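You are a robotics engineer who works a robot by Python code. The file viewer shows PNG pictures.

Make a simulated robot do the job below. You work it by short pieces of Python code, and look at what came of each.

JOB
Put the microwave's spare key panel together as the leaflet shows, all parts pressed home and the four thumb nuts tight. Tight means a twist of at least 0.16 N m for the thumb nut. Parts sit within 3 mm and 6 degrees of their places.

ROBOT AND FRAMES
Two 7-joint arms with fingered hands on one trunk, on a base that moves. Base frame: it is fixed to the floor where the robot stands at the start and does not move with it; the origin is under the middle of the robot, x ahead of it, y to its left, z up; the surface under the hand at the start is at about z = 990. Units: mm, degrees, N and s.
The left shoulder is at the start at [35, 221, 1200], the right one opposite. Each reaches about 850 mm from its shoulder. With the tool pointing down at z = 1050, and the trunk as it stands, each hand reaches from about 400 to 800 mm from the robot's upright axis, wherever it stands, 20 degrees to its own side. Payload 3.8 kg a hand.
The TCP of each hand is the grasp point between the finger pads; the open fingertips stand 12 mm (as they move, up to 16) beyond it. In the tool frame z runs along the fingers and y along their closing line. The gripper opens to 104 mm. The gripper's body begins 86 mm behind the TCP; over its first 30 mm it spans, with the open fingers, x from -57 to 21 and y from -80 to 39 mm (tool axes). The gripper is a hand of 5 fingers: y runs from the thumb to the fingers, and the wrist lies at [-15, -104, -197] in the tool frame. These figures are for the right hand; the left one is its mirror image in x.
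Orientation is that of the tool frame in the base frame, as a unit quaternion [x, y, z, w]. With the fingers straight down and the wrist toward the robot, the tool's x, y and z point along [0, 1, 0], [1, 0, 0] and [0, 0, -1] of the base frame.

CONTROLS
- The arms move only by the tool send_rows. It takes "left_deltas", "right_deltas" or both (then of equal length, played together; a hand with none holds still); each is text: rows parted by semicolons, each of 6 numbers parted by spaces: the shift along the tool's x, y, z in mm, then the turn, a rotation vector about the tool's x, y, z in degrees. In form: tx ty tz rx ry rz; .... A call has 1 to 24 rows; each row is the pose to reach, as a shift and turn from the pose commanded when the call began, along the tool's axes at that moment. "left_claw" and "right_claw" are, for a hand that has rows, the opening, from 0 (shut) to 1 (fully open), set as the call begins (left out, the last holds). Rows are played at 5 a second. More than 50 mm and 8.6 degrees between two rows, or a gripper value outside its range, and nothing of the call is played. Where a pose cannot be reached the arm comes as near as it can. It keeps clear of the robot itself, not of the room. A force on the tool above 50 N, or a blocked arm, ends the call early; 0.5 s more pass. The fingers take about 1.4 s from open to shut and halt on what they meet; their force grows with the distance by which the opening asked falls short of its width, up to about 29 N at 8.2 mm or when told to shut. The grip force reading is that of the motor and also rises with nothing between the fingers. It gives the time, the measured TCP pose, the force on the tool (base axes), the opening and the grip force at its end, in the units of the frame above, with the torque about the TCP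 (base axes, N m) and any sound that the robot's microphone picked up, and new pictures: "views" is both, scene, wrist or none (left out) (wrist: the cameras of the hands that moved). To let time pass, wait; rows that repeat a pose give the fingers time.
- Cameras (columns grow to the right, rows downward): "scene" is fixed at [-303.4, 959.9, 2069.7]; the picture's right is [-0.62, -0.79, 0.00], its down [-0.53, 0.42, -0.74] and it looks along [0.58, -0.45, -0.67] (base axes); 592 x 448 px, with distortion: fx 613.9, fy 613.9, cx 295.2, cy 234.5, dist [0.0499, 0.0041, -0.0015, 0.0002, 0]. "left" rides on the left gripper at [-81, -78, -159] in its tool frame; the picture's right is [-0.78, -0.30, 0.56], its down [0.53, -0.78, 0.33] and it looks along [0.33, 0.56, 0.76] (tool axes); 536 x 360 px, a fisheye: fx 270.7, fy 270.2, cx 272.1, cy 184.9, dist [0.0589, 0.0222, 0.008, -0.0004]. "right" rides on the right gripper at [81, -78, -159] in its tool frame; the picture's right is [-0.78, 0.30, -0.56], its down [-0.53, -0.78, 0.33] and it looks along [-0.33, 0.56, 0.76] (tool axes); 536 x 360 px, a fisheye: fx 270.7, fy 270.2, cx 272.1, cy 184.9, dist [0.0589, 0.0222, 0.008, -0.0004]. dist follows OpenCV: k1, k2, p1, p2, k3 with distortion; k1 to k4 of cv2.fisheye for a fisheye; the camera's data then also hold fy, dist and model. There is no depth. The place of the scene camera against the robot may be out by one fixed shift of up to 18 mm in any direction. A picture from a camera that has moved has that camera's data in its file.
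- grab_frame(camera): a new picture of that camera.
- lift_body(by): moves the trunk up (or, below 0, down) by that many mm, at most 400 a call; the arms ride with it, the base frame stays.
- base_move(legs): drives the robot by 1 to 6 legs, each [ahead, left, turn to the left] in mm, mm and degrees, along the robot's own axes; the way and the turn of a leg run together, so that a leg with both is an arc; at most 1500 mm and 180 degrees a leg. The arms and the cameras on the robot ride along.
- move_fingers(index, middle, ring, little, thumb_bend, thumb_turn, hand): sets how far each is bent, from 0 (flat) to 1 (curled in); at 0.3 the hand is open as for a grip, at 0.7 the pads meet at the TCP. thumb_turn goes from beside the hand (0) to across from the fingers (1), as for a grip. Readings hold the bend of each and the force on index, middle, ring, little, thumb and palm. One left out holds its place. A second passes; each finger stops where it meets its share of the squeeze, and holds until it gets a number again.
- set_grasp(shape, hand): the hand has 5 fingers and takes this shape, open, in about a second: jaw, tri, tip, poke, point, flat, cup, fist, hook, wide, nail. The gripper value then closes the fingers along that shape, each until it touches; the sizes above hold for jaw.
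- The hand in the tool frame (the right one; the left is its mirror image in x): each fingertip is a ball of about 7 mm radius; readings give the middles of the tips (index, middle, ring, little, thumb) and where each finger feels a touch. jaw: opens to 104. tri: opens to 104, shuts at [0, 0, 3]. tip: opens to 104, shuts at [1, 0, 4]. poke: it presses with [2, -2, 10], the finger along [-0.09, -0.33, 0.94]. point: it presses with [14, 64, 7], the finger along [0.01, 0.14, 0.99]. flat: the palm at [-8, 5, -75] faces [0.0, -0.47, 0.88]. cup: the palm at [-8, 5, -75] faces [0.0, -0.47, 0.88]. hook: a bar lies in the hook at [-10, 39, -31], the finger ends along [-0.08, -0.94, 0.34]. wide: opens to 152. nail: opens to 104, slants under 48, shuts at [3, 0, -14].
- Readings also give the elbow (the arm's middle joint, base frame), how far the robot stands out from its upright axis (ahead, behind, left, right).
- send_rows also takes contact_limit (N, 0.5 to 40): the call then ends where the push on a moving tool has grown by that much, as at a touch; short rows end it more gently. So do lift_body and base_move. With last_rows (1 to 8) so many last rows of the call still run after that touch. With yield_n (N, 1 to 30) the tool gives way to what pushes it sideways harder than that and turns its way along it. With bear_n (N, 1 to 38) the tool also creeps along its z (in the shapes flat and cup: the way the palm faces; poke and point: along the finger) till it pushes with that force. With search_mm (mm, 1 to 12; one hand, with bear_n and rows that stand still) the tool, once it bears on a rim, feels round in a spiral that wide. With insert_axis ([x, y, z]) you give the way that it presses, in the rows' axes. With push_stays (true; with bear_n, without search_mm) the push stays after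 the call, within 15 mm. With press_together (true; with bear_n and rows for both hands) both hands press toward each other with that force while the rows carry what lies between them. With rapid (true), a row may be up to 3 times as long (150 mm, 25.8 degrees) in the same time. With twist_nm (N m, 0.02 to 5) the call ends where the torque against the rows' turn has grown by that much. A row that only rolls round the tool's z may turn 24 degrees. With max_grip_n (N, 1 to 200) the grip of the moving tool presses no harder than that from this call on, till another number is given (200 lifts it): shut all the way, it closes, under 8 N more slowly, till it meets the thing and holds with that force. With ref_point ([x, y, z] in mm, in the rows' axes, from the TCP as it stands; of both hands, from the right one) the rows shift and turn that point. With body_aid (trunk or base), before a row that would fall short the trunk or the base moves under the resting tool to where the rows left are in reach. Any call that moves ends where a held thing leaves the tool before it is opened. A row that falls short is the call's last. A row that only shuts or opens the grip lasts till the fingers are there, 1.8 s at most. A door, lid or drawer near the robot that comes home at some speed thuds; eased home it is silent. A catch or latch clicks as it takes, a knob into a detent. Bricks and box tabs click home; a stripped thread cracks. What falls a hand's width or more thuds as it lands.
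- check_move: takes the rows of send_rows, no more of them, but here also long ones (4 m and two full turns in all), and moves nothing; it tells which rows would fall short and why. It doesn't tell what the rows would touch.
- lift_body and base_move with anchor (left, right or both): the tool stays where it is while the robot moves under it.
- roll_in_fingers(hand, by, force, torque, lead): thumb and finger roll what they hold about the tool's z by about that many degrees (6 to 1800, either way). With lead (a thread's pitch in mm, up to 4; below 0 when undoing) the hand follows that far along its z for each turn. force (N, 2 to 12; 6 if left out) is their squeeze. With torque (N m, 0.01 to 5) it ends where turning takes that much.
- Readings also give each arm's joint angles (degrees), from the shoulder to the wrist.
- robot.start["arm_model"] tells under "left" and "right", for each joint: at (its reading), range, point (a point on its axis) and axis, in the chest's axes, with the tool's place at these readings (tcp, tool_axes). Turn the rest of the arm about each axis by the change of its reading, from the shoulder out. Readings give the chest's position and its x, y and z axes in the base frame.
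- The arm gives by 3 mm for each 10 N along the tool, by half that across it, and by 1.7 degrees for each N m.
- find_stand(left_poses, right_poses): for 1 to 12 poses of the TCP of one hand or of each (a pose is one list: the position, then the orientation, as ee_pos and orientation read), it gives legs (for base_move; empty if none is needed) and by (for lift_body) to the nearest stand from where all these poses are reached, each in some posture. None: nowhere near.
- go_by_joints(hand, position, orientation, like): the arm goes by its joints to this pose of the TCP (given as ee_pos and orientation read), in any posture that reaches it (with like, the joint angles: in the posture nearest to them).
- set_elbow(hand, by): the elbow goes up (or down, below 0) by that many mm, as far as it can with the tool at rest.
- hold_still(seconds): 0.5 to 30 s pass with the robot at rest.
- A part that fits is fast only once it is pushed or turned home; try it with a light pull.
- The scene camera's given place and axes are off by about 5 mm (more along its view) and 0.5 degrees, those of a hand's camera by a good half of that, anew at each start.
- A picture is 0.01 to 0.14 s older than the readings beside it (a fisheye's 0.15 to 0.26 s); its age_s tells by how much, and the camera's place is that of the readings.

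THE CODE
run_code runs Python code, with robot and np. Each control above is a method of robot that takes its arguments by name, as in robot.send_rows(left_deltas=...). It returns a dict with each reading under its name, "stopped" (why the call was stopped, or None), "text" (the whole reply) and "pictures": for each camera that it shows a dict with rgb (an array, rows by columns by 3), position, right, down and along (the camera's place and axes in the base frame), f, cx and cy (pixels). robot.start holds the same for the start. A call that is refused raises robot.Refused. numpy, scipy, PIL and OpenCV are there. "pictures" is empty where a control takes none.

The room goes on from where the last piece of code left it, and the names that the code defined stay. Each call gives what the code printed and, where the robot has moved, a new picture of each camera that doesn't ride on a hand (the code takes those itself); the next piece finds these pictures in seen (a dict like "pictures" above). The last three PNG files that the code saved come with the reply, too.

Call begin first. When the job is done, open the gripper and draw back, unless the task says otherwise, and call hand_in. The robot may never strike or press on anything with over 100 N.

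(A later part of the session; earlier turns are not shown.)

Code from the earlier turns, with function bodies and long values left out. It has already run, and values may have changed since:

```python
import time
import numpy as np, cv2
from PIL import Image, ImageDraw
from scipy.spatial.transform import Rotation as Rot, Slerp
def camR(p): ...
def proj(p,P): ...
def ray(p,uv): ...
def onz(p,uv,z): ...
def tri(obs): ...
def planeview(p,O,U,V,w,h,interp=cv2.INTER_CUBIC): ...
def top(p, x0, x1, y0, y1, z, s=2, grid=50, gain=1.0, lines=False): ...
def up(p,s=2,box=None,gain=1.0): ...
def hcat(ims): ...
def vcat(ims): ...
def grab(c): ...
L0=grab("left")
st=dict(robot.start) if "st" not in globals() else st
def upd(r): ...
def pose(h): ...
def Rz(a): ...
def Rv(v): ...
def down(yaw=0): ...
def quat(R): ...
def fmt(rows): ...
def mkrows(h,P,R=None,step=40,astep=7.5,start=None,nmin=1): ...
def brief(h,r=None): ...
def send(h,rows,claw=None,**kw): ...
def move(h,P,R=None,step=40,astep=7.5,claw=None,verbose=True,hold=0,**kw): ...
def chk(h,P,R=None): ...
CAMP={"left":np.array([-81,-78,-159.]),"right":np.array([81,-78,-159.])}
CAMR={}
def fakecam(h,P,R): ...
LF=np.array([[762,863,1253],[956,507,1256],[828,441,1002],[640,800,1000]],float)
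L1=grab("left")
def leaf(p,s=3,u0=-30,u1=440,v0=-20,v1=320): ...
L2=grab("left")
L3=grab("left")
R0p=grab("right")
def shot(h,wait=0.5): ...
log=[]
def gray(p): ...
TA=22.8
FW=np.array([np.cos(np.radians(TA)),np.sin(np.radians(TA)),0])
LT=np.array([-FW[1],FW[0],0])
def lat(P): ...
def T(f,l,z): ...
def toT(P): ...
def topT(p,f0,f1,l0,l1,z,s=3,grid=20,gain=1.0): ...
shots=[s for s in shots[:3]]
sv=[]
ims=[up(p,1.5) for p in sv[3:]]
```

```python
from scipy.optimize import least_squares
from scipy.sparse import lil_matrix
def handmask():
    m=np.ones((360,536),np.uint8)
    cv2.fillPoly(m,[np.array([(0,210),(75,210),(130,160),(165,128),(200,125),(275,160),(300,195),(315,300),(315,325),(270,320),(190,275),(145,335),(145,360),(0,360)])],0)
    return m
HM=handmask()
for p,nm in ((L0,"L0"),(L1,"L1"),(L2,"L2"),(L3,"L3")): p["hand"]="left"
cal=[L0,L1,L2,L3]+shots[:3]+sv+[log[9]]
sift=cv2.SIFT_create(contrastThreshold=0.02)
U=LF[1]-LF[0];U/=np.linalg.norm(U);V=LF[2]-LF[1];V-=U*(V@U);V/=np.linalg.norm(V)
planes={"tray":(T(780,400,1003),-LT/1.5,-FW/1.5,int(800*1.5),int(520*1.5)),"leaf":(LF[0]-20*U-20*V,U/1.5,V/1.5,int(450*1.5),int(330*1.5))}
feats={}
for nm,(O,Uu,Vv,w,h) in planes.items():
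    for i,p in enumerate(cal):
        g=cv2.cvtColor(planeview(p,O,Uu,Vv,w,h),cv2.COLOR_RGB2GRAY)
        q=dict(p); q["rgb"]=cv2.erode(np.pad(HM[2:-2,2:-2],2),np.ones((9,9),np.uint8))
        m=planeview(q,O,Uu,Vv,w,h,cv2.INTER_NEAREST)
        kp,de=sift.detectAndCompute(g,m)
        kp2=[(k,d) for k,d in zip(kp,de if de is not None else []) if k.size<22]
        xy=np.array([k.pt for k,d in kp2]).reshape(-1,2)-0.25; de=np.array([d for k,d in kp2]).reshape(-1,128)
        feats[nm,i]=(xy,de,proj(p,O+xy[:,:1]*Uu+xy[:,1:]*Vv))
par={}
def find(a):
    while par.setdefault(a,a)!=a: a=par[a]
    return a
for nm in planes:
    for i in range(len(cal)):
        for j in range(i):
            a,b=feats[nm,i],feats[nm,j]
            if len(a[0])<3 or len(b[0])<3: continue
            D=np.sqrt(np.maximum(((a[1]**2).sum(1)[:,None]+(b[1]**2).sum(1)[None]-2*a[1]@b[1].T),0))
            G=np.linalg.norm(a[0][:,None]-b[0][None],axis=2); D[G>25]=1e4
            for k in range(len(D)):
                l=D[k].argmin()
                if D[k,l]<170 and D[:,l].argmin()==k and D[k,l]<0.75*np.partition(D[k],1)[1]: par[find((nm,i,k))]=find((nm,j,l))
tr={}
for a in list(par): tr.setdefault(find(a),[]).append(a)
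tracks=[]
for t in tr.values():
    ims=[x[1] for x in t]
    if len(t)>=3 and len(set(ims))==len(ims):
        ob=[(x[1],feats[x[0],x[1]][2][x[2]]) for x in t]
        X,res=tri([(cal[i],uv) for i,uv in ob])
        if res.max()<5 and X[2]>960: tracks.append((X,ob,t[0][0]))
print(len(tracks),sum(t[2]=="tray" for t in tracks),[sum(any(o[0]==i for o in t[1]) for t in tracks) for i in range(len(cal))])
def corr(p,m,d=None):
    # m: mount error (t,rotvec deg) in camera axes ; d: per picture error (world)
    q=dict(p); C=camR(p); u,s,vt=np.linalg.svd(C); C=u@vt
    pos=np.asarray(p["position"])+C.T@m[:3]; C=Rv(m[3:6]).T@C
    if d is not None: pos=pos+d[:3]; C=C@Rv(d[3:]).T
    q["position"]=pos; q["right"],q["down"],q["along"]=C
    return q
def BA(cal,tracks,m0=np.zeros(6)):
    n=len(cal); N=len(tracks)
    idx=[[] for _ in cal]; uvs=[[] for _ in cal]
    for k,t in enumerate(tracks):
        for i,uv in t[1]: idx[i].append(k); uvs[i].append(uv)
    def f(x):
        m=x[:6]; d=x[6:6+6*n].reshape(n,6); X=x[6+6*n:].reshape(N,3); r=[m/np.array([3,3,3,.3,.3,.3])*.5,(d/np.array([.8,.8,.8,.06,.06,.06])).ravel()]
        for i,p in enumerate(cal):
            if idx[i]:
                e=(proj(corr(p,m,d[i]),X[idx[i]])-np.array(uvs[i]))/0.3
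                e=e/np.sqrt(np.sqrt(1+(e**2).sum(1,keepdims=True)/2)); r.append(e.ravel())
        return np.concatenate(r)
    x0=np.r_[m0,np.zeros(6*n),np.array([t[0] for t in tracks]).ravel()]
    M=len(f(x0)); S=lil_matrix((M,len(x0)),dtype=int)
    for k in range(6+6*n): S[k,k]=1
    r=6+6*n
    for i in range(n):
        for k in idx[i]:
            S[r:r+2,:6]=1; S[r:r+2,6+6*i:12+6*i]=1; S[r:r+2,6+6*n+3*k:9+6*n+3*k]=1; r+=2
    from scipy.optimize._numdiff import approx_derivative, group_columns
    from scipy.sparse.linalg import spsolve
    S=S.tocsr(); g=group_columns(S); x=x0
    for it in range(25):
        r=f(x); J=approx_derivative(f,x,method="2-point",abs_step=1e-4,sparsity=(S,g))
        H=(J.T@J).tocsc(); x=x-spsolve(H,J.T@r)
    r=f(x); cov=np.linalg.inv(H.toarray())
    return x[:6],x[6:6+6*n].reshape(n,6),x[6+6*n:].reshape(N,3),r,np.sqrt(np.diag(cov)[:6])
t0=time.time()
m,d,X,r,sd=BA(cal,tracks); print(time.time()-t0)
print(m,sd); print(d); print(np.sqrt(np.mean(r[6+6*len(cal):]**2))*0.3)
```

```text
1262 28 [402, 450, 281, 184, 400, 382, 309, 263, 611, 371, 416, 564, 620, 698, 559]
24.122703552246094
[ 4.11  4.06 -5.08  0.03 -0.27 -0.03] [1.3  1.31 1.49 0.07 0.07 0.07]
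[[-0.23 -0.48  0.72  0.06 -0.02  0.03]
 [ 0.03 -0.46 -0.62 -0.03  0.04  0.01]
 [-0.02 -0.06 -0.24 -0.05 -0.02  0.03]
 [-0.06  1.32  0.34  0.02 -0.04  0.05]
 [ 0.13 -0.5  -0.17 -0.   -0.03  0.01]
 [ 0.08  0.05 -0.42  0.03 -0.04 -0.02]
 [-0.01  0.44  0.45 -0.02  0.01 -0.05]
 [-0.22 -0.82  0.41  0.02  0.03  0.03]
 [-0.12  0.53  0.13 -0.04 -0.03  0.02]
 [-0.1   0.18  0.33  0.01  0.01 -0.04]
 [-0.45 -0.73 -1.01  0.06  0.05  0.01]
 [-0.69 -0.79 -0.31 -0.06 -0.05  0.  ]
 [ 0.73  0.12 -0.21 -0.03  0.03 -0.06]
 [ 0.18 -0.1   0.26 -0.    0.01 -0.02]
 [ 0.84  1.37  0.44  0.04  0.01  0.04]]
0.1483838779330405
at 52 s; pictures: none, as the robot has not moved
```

```python
MNT={"left":m.copy(),"right":np.zeros(6)}
NOMP={"left":np.array([-81,-78,-159.]),"right":np.array([81,-78,-159.])}
offs=np.array([p["R"].T@(p["position"]-p["P"]) for p in log+sv]); print(offs.mean(0),offs.std(0))
Cs=np.array([camR(p)@p["R"] for p in log+sv]); Cm=Rot.from_matrix(Cs).mean().as_matrix(); print(Cm.round(4).tolist())
CAMP["left"]=offs.mean(0); CAMR["left"]=Cm
def toolcam(h):
    p=dict(L0 if h=="left" else R0p); p["position"]=CAMP[h]; p["right"],p["down"],p["along"]=CAMR[h]
    return p
def drawtips(p,ms,s=6,box=(225,140,335,250)):
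    im=up(p,s,box,gain=1.4); d=ImageDraw.Draw(im)
    for mm,col in zip(ms,("red","lime")):
        c=corr(toolcam("left"),mm)
        for t in p["tips"][[0,4]]:
            uv=(proj(c,t)-np.array(box[:2])+0.5)*s; rad=7/np.linalg.norm(t-c["position"])*270.7*s
            d.ellipse([uv[0]-rad,uv[1]-rad,uv[0]+rad,uv[1]+rad],outline=col)
    return im
move("left",T(560,300,1110),down(20))
upd(robot.set_grasp(shape="tip",hand="left"))
ims=[]
for c in (0.3,0.1):
    send("left",[[0]*6],claw=c); p=shot("left"); print(st["left_gripper_width"],st["left_fingertips"],st["left_bend"]); ims.append(drawtips(p,[np.zeros(6),m]))
up(p).save("b.png")
upd(robot.set_grasp(shape="nail",hand="left"))
for c in (0.3,0.1):
    send("left",[[0]*6],claw=c); p=shot("left"); print(st["left_gripper_width"],st["left_fingertips"],st["left_bend"]); ims.append(drawtips(p,[np.zeros(6),m]))
vcat([hcat(ims[:2]),hcat(ims[2:])]).save("a.png")
```

```text
[ -80.62  -77.98 -160.65] [0.75 0.71 0.92]
[[-0.7759, -0.2965, 0.5568], [0.5352, -0.7766, 0.3323], [0.3339, 0.5559, 0.7613]]
left p [ 403.7  494.  1110.7] z [-0.  0. -1.] yaw 19.7 F [-0.4, -0.1, 0.8] M [0.0, 0.0, 0.0] w 0.1 gf 0.1 ff [0.0, 0.1, 0.0, 0.0, 0.1, 0.0] | stop: None
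29.1 [[0.3, 21.3, 3.5], [8.6, -4.2, -46.5], [24.9, -7.0, -55.2], [35.4, -7.6, -61.6], [0.4, -24.4, 2.5]] [0.58, 0.93, 0.95, 0.96, 0.59, 1.0]
10.5 [[-1.2, 12.2, 3.6], [8.6, -4.2, -46.5], [24.4, -6.8, -56.0], [37.4, -8.4, -62.3], [0.2, -12.8, 3.1]] [0.65, 0.93, 0.95, 0.96, 0.65, 1.0]
31.0 [[-2.2, 23.6, -13.8], [8.6, -4.2, -46.5], [24.4, -6.8, -56.0], [36.2, -8.5, -61.6], [-2.3, -24.3, -15.9]] [0.7, 0.93, 0.95, 0.96, 0.5, 1.0]
9.5 [[-3.5, 13.3, -12.9], [9.3, -3.9, -46.6], [24.7, -6.6, -55.9], [35.8, -8.2, -61.0], [-1.6, -13.0, -15.9]] [0.74, 0.93, 0.95, 0.96, 0.5, 1.0]
at 65 s; pictures: scene, b.png, a.png
```

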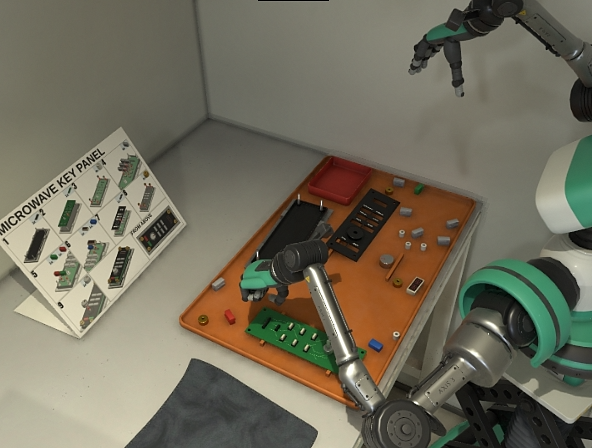

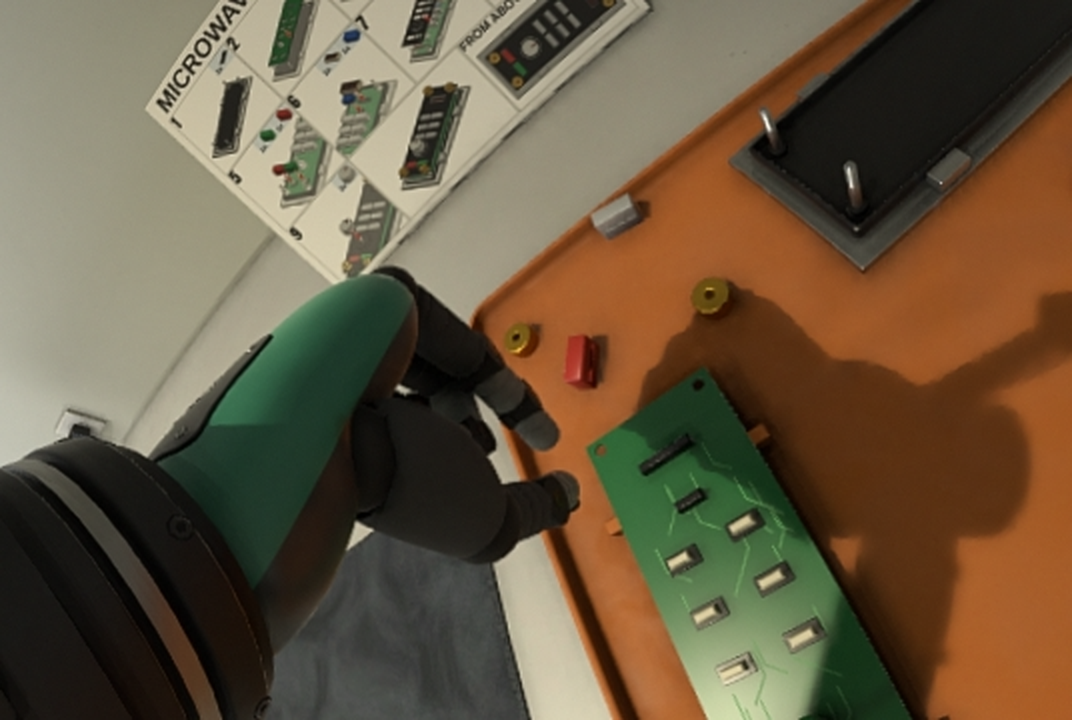

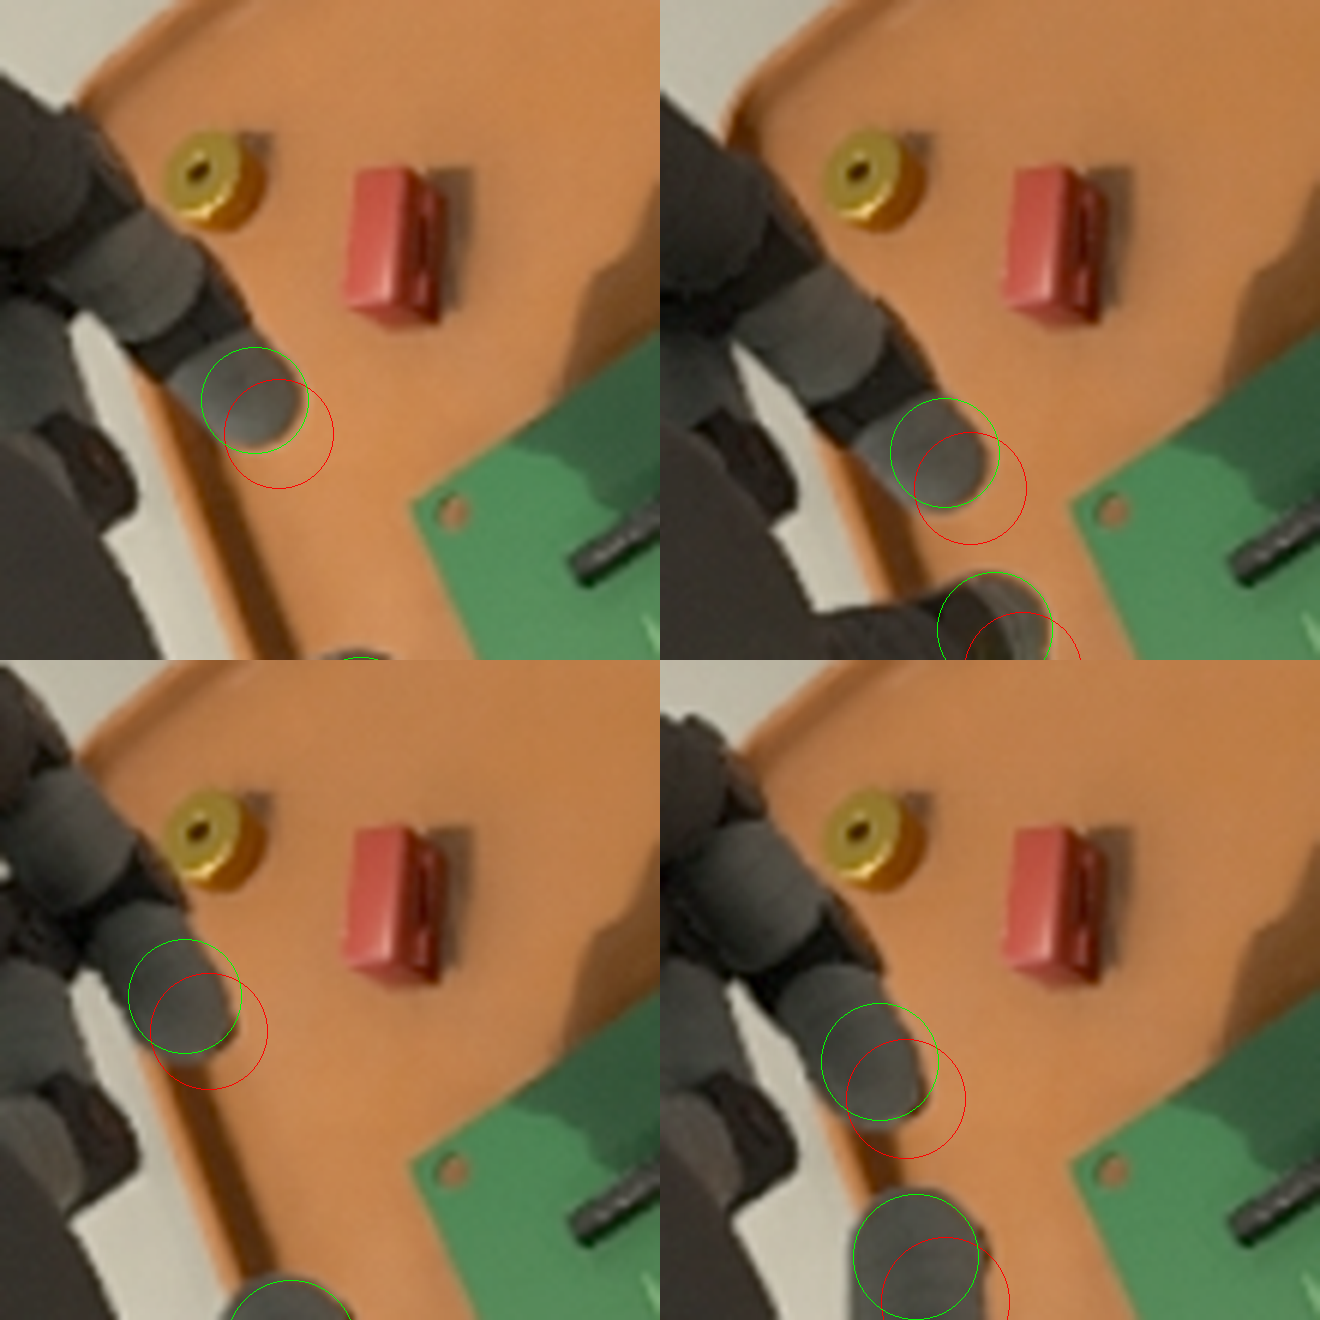

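```python
calc=[corr(p,m,dd) for p,dd in zip(cal,d)]
Xt=toT(X[[t[2]=="tray" for t in tracks]]); print(Xt[np.argsort(Xt[:,1])].round(1))
def C(p): return corr(p,MNT[p["hand"]])
def crop(p,P,half=30,s=6,gain=1.3):
    uv=proj(p,P); dist=np.linalg.norm(np.asarray(P)-p["position"]); hp=half/dist*p["f"]
    k=half*2*s; M=np.array([[2*hp/k,0,uv[0]-hp],[0,2*hp/k,uv[1]-hp]])
    a=cv2.warpAffine(p["rgb"],M,(int(k),int(k)),flags=cv2.INTER_CUBIC|cv2.WARP_INVERSE_MAP)
    return Image.fromarray((255*(a/255.)**(1/gain)).astype(np.uint8))
def vcam(p,P,half=30,s=6):
    # upright pinhole view looking at P
    z=np.asarray(P,float)-p["position"]; z/=np.linalg.norm(z)
    upv=np.array([0,0,1.]) if z[2]>-0.97 else FW
    x=np.cross(z,upv); x/=np.linalg.norm(x); y=np.cross(z,x)
    return np.asarray(P)-half*x-half*y,x/s,y/s,int(2*half*s),int(2*half*s)
def look(p,P,half=30,s=6,gain=1.3):
    a=planeview(p,*vcam(p,P,half,s)); return Image.fromarray((255*(a/255.)**(1/gain)).astype(np.uint8))
def visible(p,P):
    uv=proj(p,P)
    return 8<uv[0]<528 and 8<uv[1]<352 and HM[int(uv[1]),int(uv[0])]>0
topT(calc[7],290,640,130,380,1005,s=3).save("a.png")
topT(calc[9],290,640,-380,0,1005,s=3).save("b.png")
```

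```text
[[ 557.4 -198.3 1011.1]
 [ 548.9 -194.9 1008.7]
 [ 525.9 -194.3 1005.8]
 [ 522.5 -194.2 1004.6]
 [ 522.5 -194.2 1004.6]
 [ 516.4 -193.8 1003.8]
 [ 516.4 -193.8 1003.8]
 [ 578.3 -146.4 1016.5]
 [ 555.8 -137.  1010. ]
 [ 631.3  -68.8 1004.7]
 [ 735.1  -67.9 1012.1]
 [ 632.3  -55.5 1012.1]
 [ 556.4  -52.7 1009.3]
 [ 556.1  -52.4 1009.7]
 [ 555.7   -5.8  996.1]
 [ 575.4   -2.9 1007.3]
 [ 580.5   -2.1 1010.1]
 [ 560.6    3.2 1008.3]
 [ 621.6   54.1 1012.6]
 [ 720.9   86.4 1010.1]
 [ 704.5  133.7 1016.5]
 [ 716.1  141.1 1000.2]
 [ 639.5  204.5  992.9]
 [ 646.2  216.2 1006.7]
 [ 648.9  218.8 1006.8]
 [ 730.8  228.  1014.7]
 [ 496.9  303.8 1016.1]
 [ 496.7  307.1 1017.7]]
at 65 s; pictures: a.png, b.png
```

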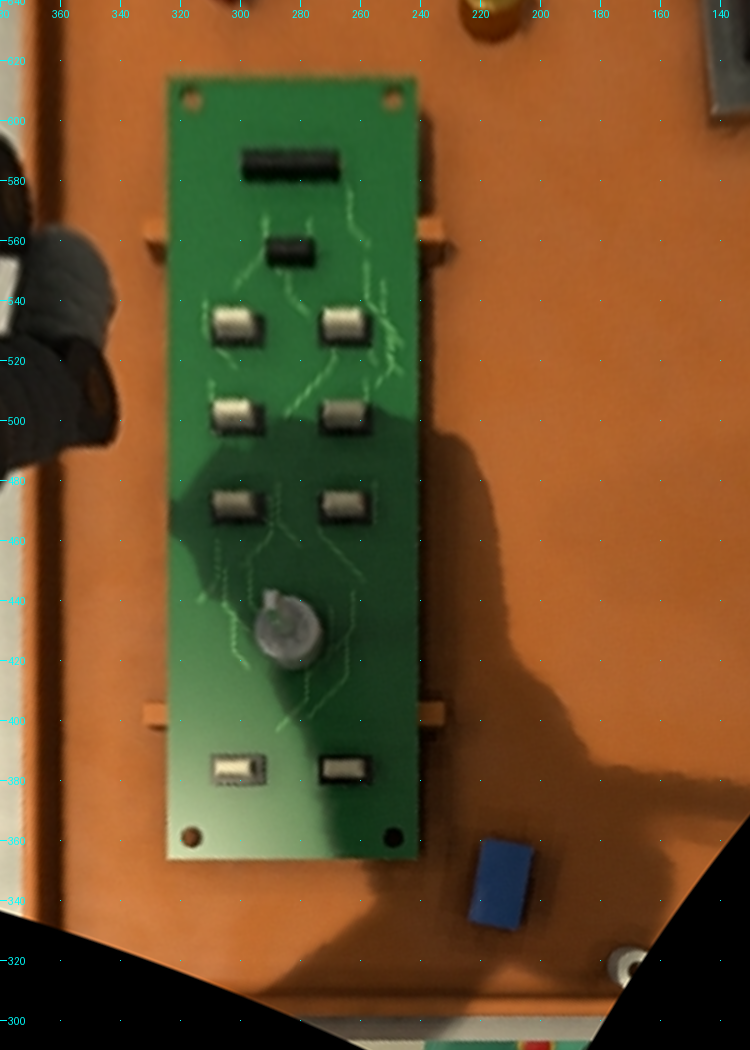

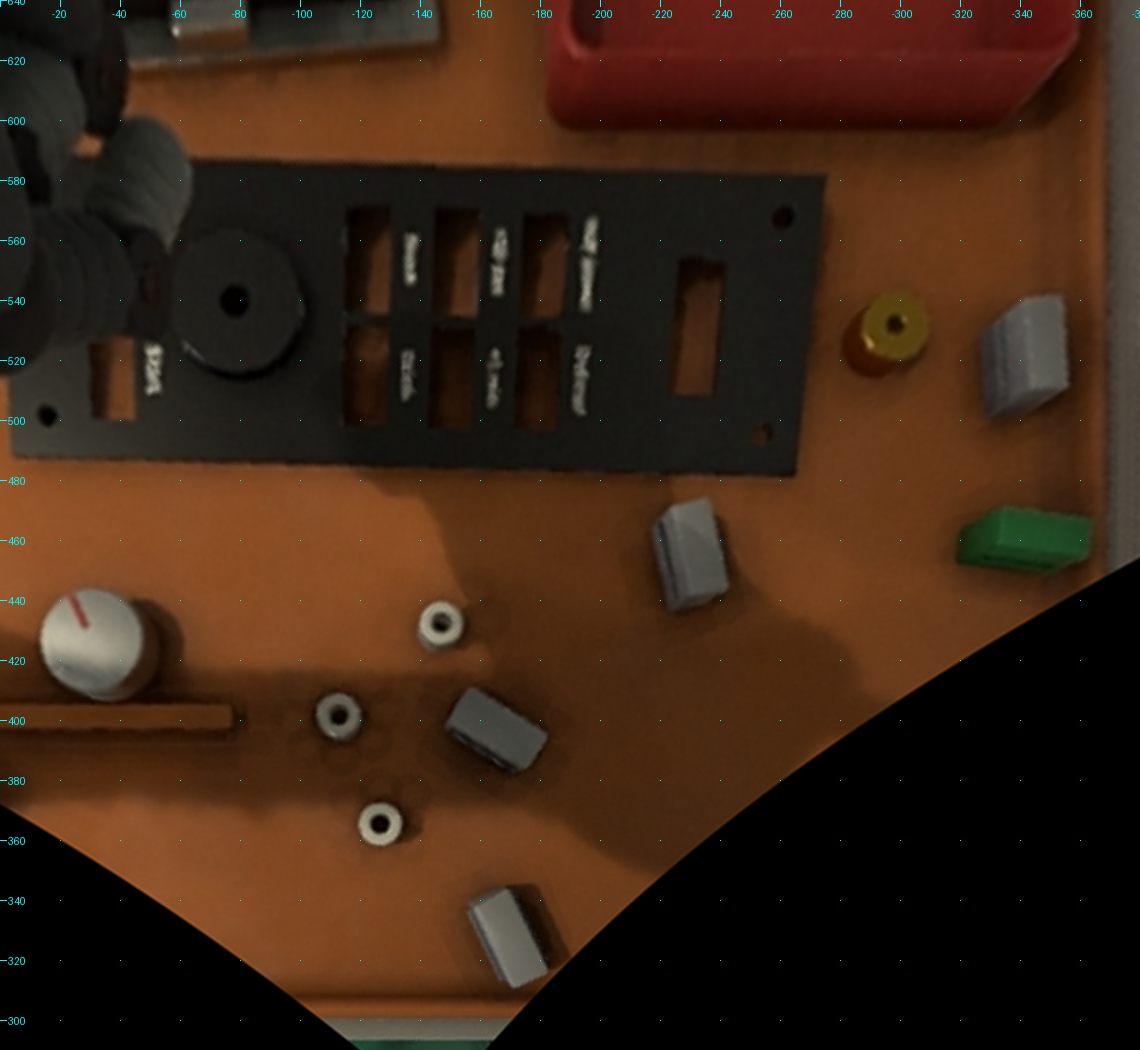

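```python
allp=calc+[C(p) for p in shots[-4:]]
def gallery(P,pics,half=22,s=6,n=6,gain=1.3):
    c=[p for p in pics if visible(p,P)]; c.sort(key=lambda p:np.linalg.norm(p["position"]-P)); c=c[:n]
    ims=[]
    for p in c:
        im=look(p,P,half,s,gain); v=toT(p["position"])-toT(P); ImageDraw.Draw(im).text((2,2),"%.0f %.0f %.0f"%tuple(v),fill="cyan"); ims.append(im)
    return hcat(ims)
red=tri([(calc[5],(686/2,436/2)),(calc[6],(613/2,309/2)),(calc[7],(413/1.5,160/1.5))]); print(toT(red[0]),red[1])
g1=tri([(calc[4],(800/2,457/2)),(calc[5],(724/2,245/2)),(calc[6],(652/2,167/2))]); print(toT(g1[0]),g1[1])
vcat([gallery(red[0],allp),gallery(g1[0],allp)]).save("a.png")
U=LF[1]-LF[0];U/=np.linalg.norm(U);V=LF[2]-LF[1];V-=U*(V@U);V/=np.linalg.norm(V)
hcat([leaf(L2,s=8,u0=0,u1=195,v0=90,v1=185)]).save("b.png")
```

```text
[ 662.62  302.31 1006.36] [0.44 1.04 0.61]
[ 742.43  232.83 1005.05] [0.21 0.67 0.48]
at 65 s; pictures: a.png, b.png
```

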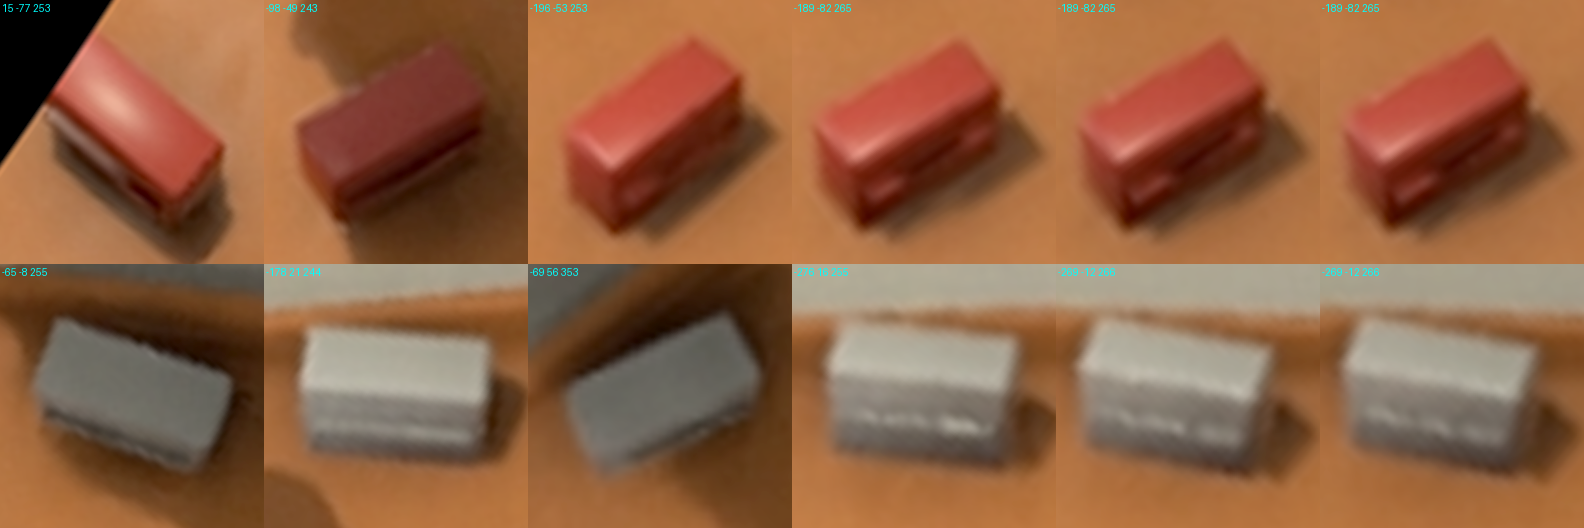

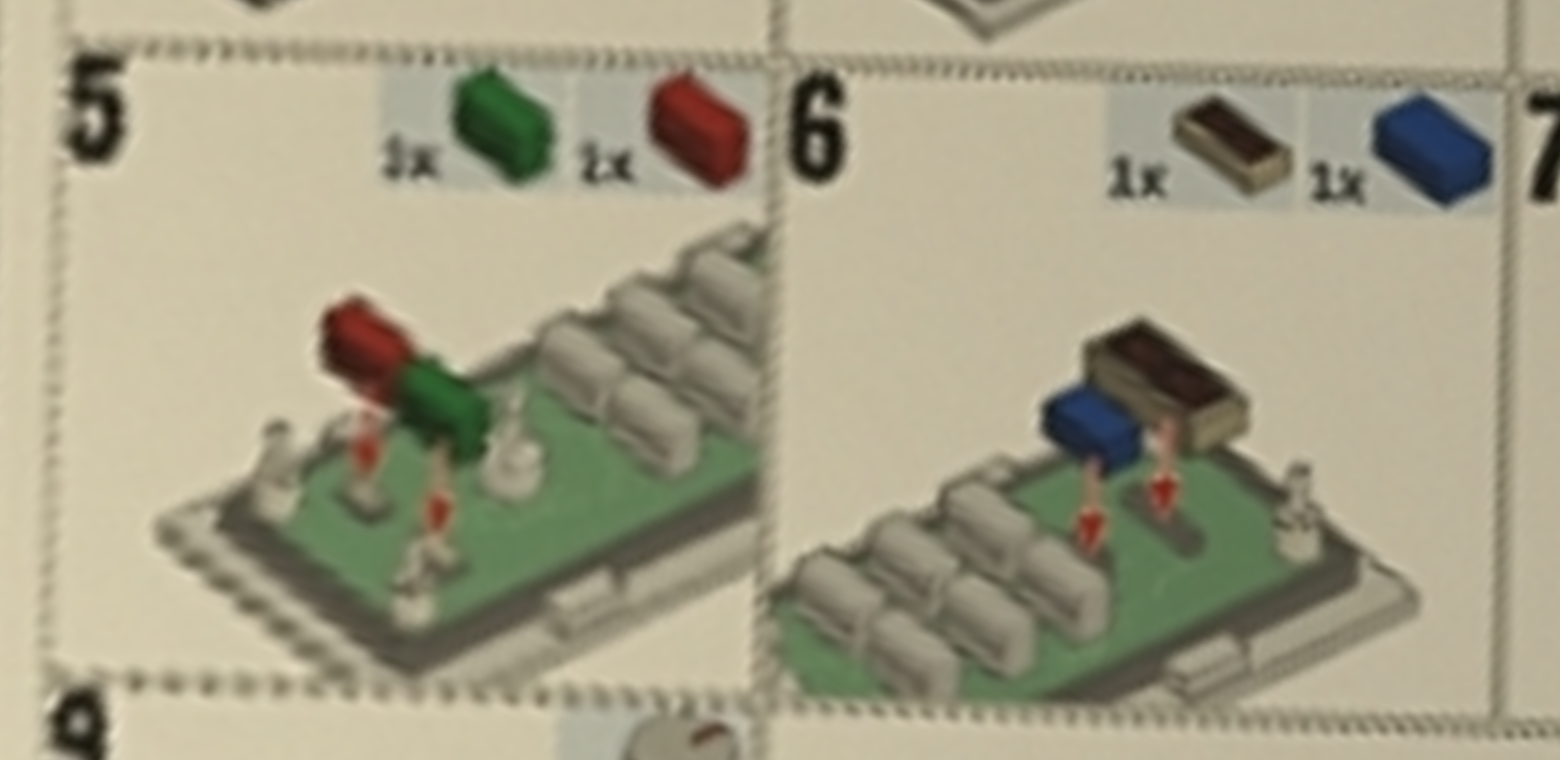

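```python
lib3=r'''
AM=robot.start["arm_model"]
def _rod(a,t):
    K=np.array([[0,-a[2],a[1]],[a[2],0,-a[0]],[-a[1],a[0],0]]); return np.eye(3)+np.sin(t)*K+(1-np.cos(t))*K@K
ARM={}
for h in ("left","right"):
    a=AM[h]; ax=np.array(a["axis"],float); ax/=np.linalg.norm(ax,axis=1,keepdims=True)
    ARM[h]=dict(at=np.array(a["at"]),rng=np.array(a["range"]),pt=np.array(a["point"],float),ax=ax,tcp=np.array(a["tcp"],float),R=Rot.from_matrix(np.array(a["tool_axes"]).T).as_matrix())
def chest():
    return np.array(st["chest position"],float),np.array(st["chest axes"],float).T
def fk(h,q,ch=None):
    A=ARM[h]; c,Rc=chest() if ch is None else ch
    R=Rc.copy(); t=c.copy(); pts=[]; axs=[]
    for i in range(7):
        pts.append(R@A["pt"][i]+t); axs.append(R@A["ax"][i])
        Q=_rod(A["ax"][i],np.radians(q[i]-A["at"][i])); t=t+R@(A["pt"][i]-Q@A["pt"][i]); R=R@Q
    return R@A["tcp"]+t,R@A["R"],np.array(pts),np.array(axs)
def ik(h,P,R,q0,ch=None,it=60,center=0.0):
    A=ARM[h]; q=np.array(q0,float); lo,hi=A["rng"][:,0]+1,A["rng"][:,1]-1
    for k in range(it):
        p,Rr,pts,axs=fk(h,q,ch)
        e=np.r_[P-p,200*Rot.from_matrix(R@Rr.T).as_rotvec()]
        if np.linalg.norm(e)<0.1 and (center==0 or k>it-2): break
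        J=np.vstack([np.cross(axs,p-pts).T,200*axs.T])
        Ji=J.T@np.linalg.inv(J@J.T+100*np.eye(6)); dq=np.degrees(Ji@e)
        if center and k<it-8:
            g=1/(q-lo+6)**2-1/(hi-q+6)**2; g=g/ max(np.abs(g).max(),1e-3)*6
            dq+=(np.eye(7)-np.linalg.pinv(J)@J)@g*center
        mx=np.abs(dq).max()
        if mx>20: dq*=20/mx
        q=np.clip(q+dq,lo,hi)
    p,Rr,pts,axs=fk(h,q,ch); e=np.r_[P-p,200*Rot.from_matrix(R@Rr.T).as_rotvec()]
    return q,np.linalg.norm(e),pts
def margin(h,q):
    A=ARM[h]; return float(np.minimum(q-A["rng"][:,0],A["rng"][:,1]-q).min())
def iks(h,P,R,n=20,ch=None):
    A=ARM[h]; rs=np.random.RandomState(0); out=[]
    for k in range(n):
        q,e,pts=ik(h,P,R,rs.uniform(A["rng"][:,0]*.8,A["rng"][:,1]*.8),ch,center=1)
        if e<1 and not any(np.abs(q-o[0]).max()<15 for o in out): out.append((q,margin(h,q),pts[3]))
    return sorted(out,key=lambda o:-o[1])
'''
open("lib3.py","w").write(lib3); exec(lib3)
p,R,pts,_=fk("left",st["left_joint angles"]); print(p,st["left_ee_pos"],pts[3],st["left_elbow"],st["left_joint angles"])
tests={"stud FR":(T(715,-125,1040),22.8),"stud FL":(T(705,125,1040),22.8),"key across":(T(680,-40,1030),-67),"key across+":(T(680,-40,1030),113),"pcb pick -":(T(484,283,1005),-67),"pcb pick +":(T(484,283,1005),113),"blue":(T(345,213,1005),-67),"spacer near":(T(317,170,1005),0),"disp":(T(330,-10,1005),22),"green":(T(455,-340,1005),22),"grey wall":(T(520,-340,1005),-60)}
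for k,(P,y) in tests.items():
    s=iks("left",P,down(y),n=12); print(k)
    for q,mg,el in s[:4]: print("    ",q.round(),round(mg),toT(el).round())
```

```text
[ 402.47  493.31 1112.04] [403.9, 494.3, 1111.4] [  15.17  508.83 1146.94] [15.1, 508.4, 1147.5] [-29.1, 73.9, 62.1, 116.0, 69.8, -87.7, 28.4]
stud FR
     [ 103.   20.  -99.   55. -113.   70. -117.] 43 [ 406.  148. 1236.]
     [ 81.  15. -52.  55.  29. -85.  49.] 30 [ 400.  127. 1149.]
     [ 72.   3. -23.  55.   1. -88.  37.] 26 [ 377.   84. 1111.]
stud FL
     [  97.   64.  -86.   88. -117.   70. -129.] 43 [ 357.  360. 1208.]
     [ 59.  52. -33.  88.  41. -87.  38.] 28 [ 361.  326. 1109.]
     [-42. 127.  36.  88.  84. -50.  58.] 20 [ 347.  336. 1312.]
     [ 53.   6.  17.  88. -11. -98.  -2.] 17 [ 348.  137. 1026.]
key across
     [ 96.  36. -85.  48. -62.  73. 121.] 42 [ 409.  227. 1206.]
     [ 83.  32. -55.  48.  94. -83. -56.] 32 [ 408.  214. 1164.]
     [ 75.  23. -27.  48.  69. -93. -57.] 22 [ 403.  183. 1131.]
     [  86.  -12.   62.   48.  -27. -105.  -89.] 10 [ 371.   45. 1168.]
key across+
pcb pick -
     [ 59. 109. -62. 104. -44.  70. 100.] 38 [ 184.  471. 1253.]
     [ 38. 114. -49. 104. -34.  65.  94.] 33 [ 191.  459. 1294.]
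     [-30.  67.  51. 104. -71.  93. 115.] 22 [ 190.  461. 1115.]
     [-27.  66.  49. 104. 108. -94. -65.] 21 [ 191.  459. 1108.]
pcb pick +
     [ -6. 123.  -2. 122. -89.  92. -32.] 22 [ 268.  392. 1352.]
     [ -6. 122.  -2. 122.  90. -93. 148.] 22 [ 268.  395. 1348.]
     [  40.  -17.   33.  122.  -79. -109.   37.] 6 [259.  54. 982.]
     [149. -20. 145. 122.  -4.  35. -85.] 2 [ 256.   40. 1412.]
blue
     [ 55. 133. -65. 139. -36.  52. 101.] 5 [  87.  453. 1327.]
     [101. 127. -94. 139. -60.  73. 121.] 5 [  74.  480. 1183.]
     [-43.  46.  64. 139. -73.  93. 130.] 5 [  90.  451. 1068.]
     [ 158.   -4.  126.  139. -121.  -71. -165.] 5 [ 254.  135. 1455.]
spacer near
disp
green
     [ 109.  -13. -109.   61. -105.   81.  -82.] 10 [ 334.    0. 1259.]
     [  81.  -13.  -70.   61.   28. -101.   83.] 10 [ 333.   -0. 1142.]
grey wall
     [ 85.   1. -69.  51.  79. -63. -16.] 24 [ 377.   59. 1161.]
     [ 76.  -4. -49.  51.  59. -72. -19.] 19 [ 360.   42. 1127.]
at 65 s; pictures: none, as the robot has not moved
```

```python
# stud tips, picked by hand in the survey pictures
o=804/1.5; v=540/1.5
tips={"NL":[(calc[6],(899/2,109/2)),(calc[11],(1229/1.5-o,475/1.5)),(calc[12],(584/1.5,935/1.5-v)),(calc[13],(1317/1.5-o,780/1.5-v)),(calc[10],(309/1.5,504/1.5))],
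"FL":[(calc[6],(810/2,59/2)),(calc[12],(521/1.5,849/1.5-v)),(calc[13],(1251/1.5-o,750/1.5-v)),(calc[10],(282/1.5,434/1.5))],
"NR":[(calc[10],(560/1.5,292/1.5)),(calc[11],(1564/1.5-o,238/1.5)),(calc[8],(1345/1.5-o,48/1.5))],
"FR":[(calc[10],(496/1.5,227/1.5)),(calc[11],(1481/1.5-o,172/1.5)),(calc[8],(1298/1.5-o,32/1.5))]}
ST={}
for k,ob in tips.items():
    Xx,res=tri([(p,np.array(uv)-0.2) for p,uv in ob]); ST[k]=Xx; print(k,toT(Xx),res)
vcat([gallery(ST[k]-[0,0,15],allp,half=30,s=5,n=5,gain=1.7) for k in ST]).save("a.png")
topT(calc[11],580,760,-160,160,1005,s=4,gain=1.7).save("b.png")
```

```text
NL [ 631.57  119.79 1042.66] [1.36 0.41 1.79 1.47 0.39]
FL [ 697.23  126.93 1041.94] [1.34 0.99 2.65 0.84]
NR [ 652.93 -121.59 1040.42] [1.15 1.54 0.53]
FR [ 719.76 -114.98 1038.55] [0.98 1.25 0.31]
at 65 s; pictures: a.png, b.png
```

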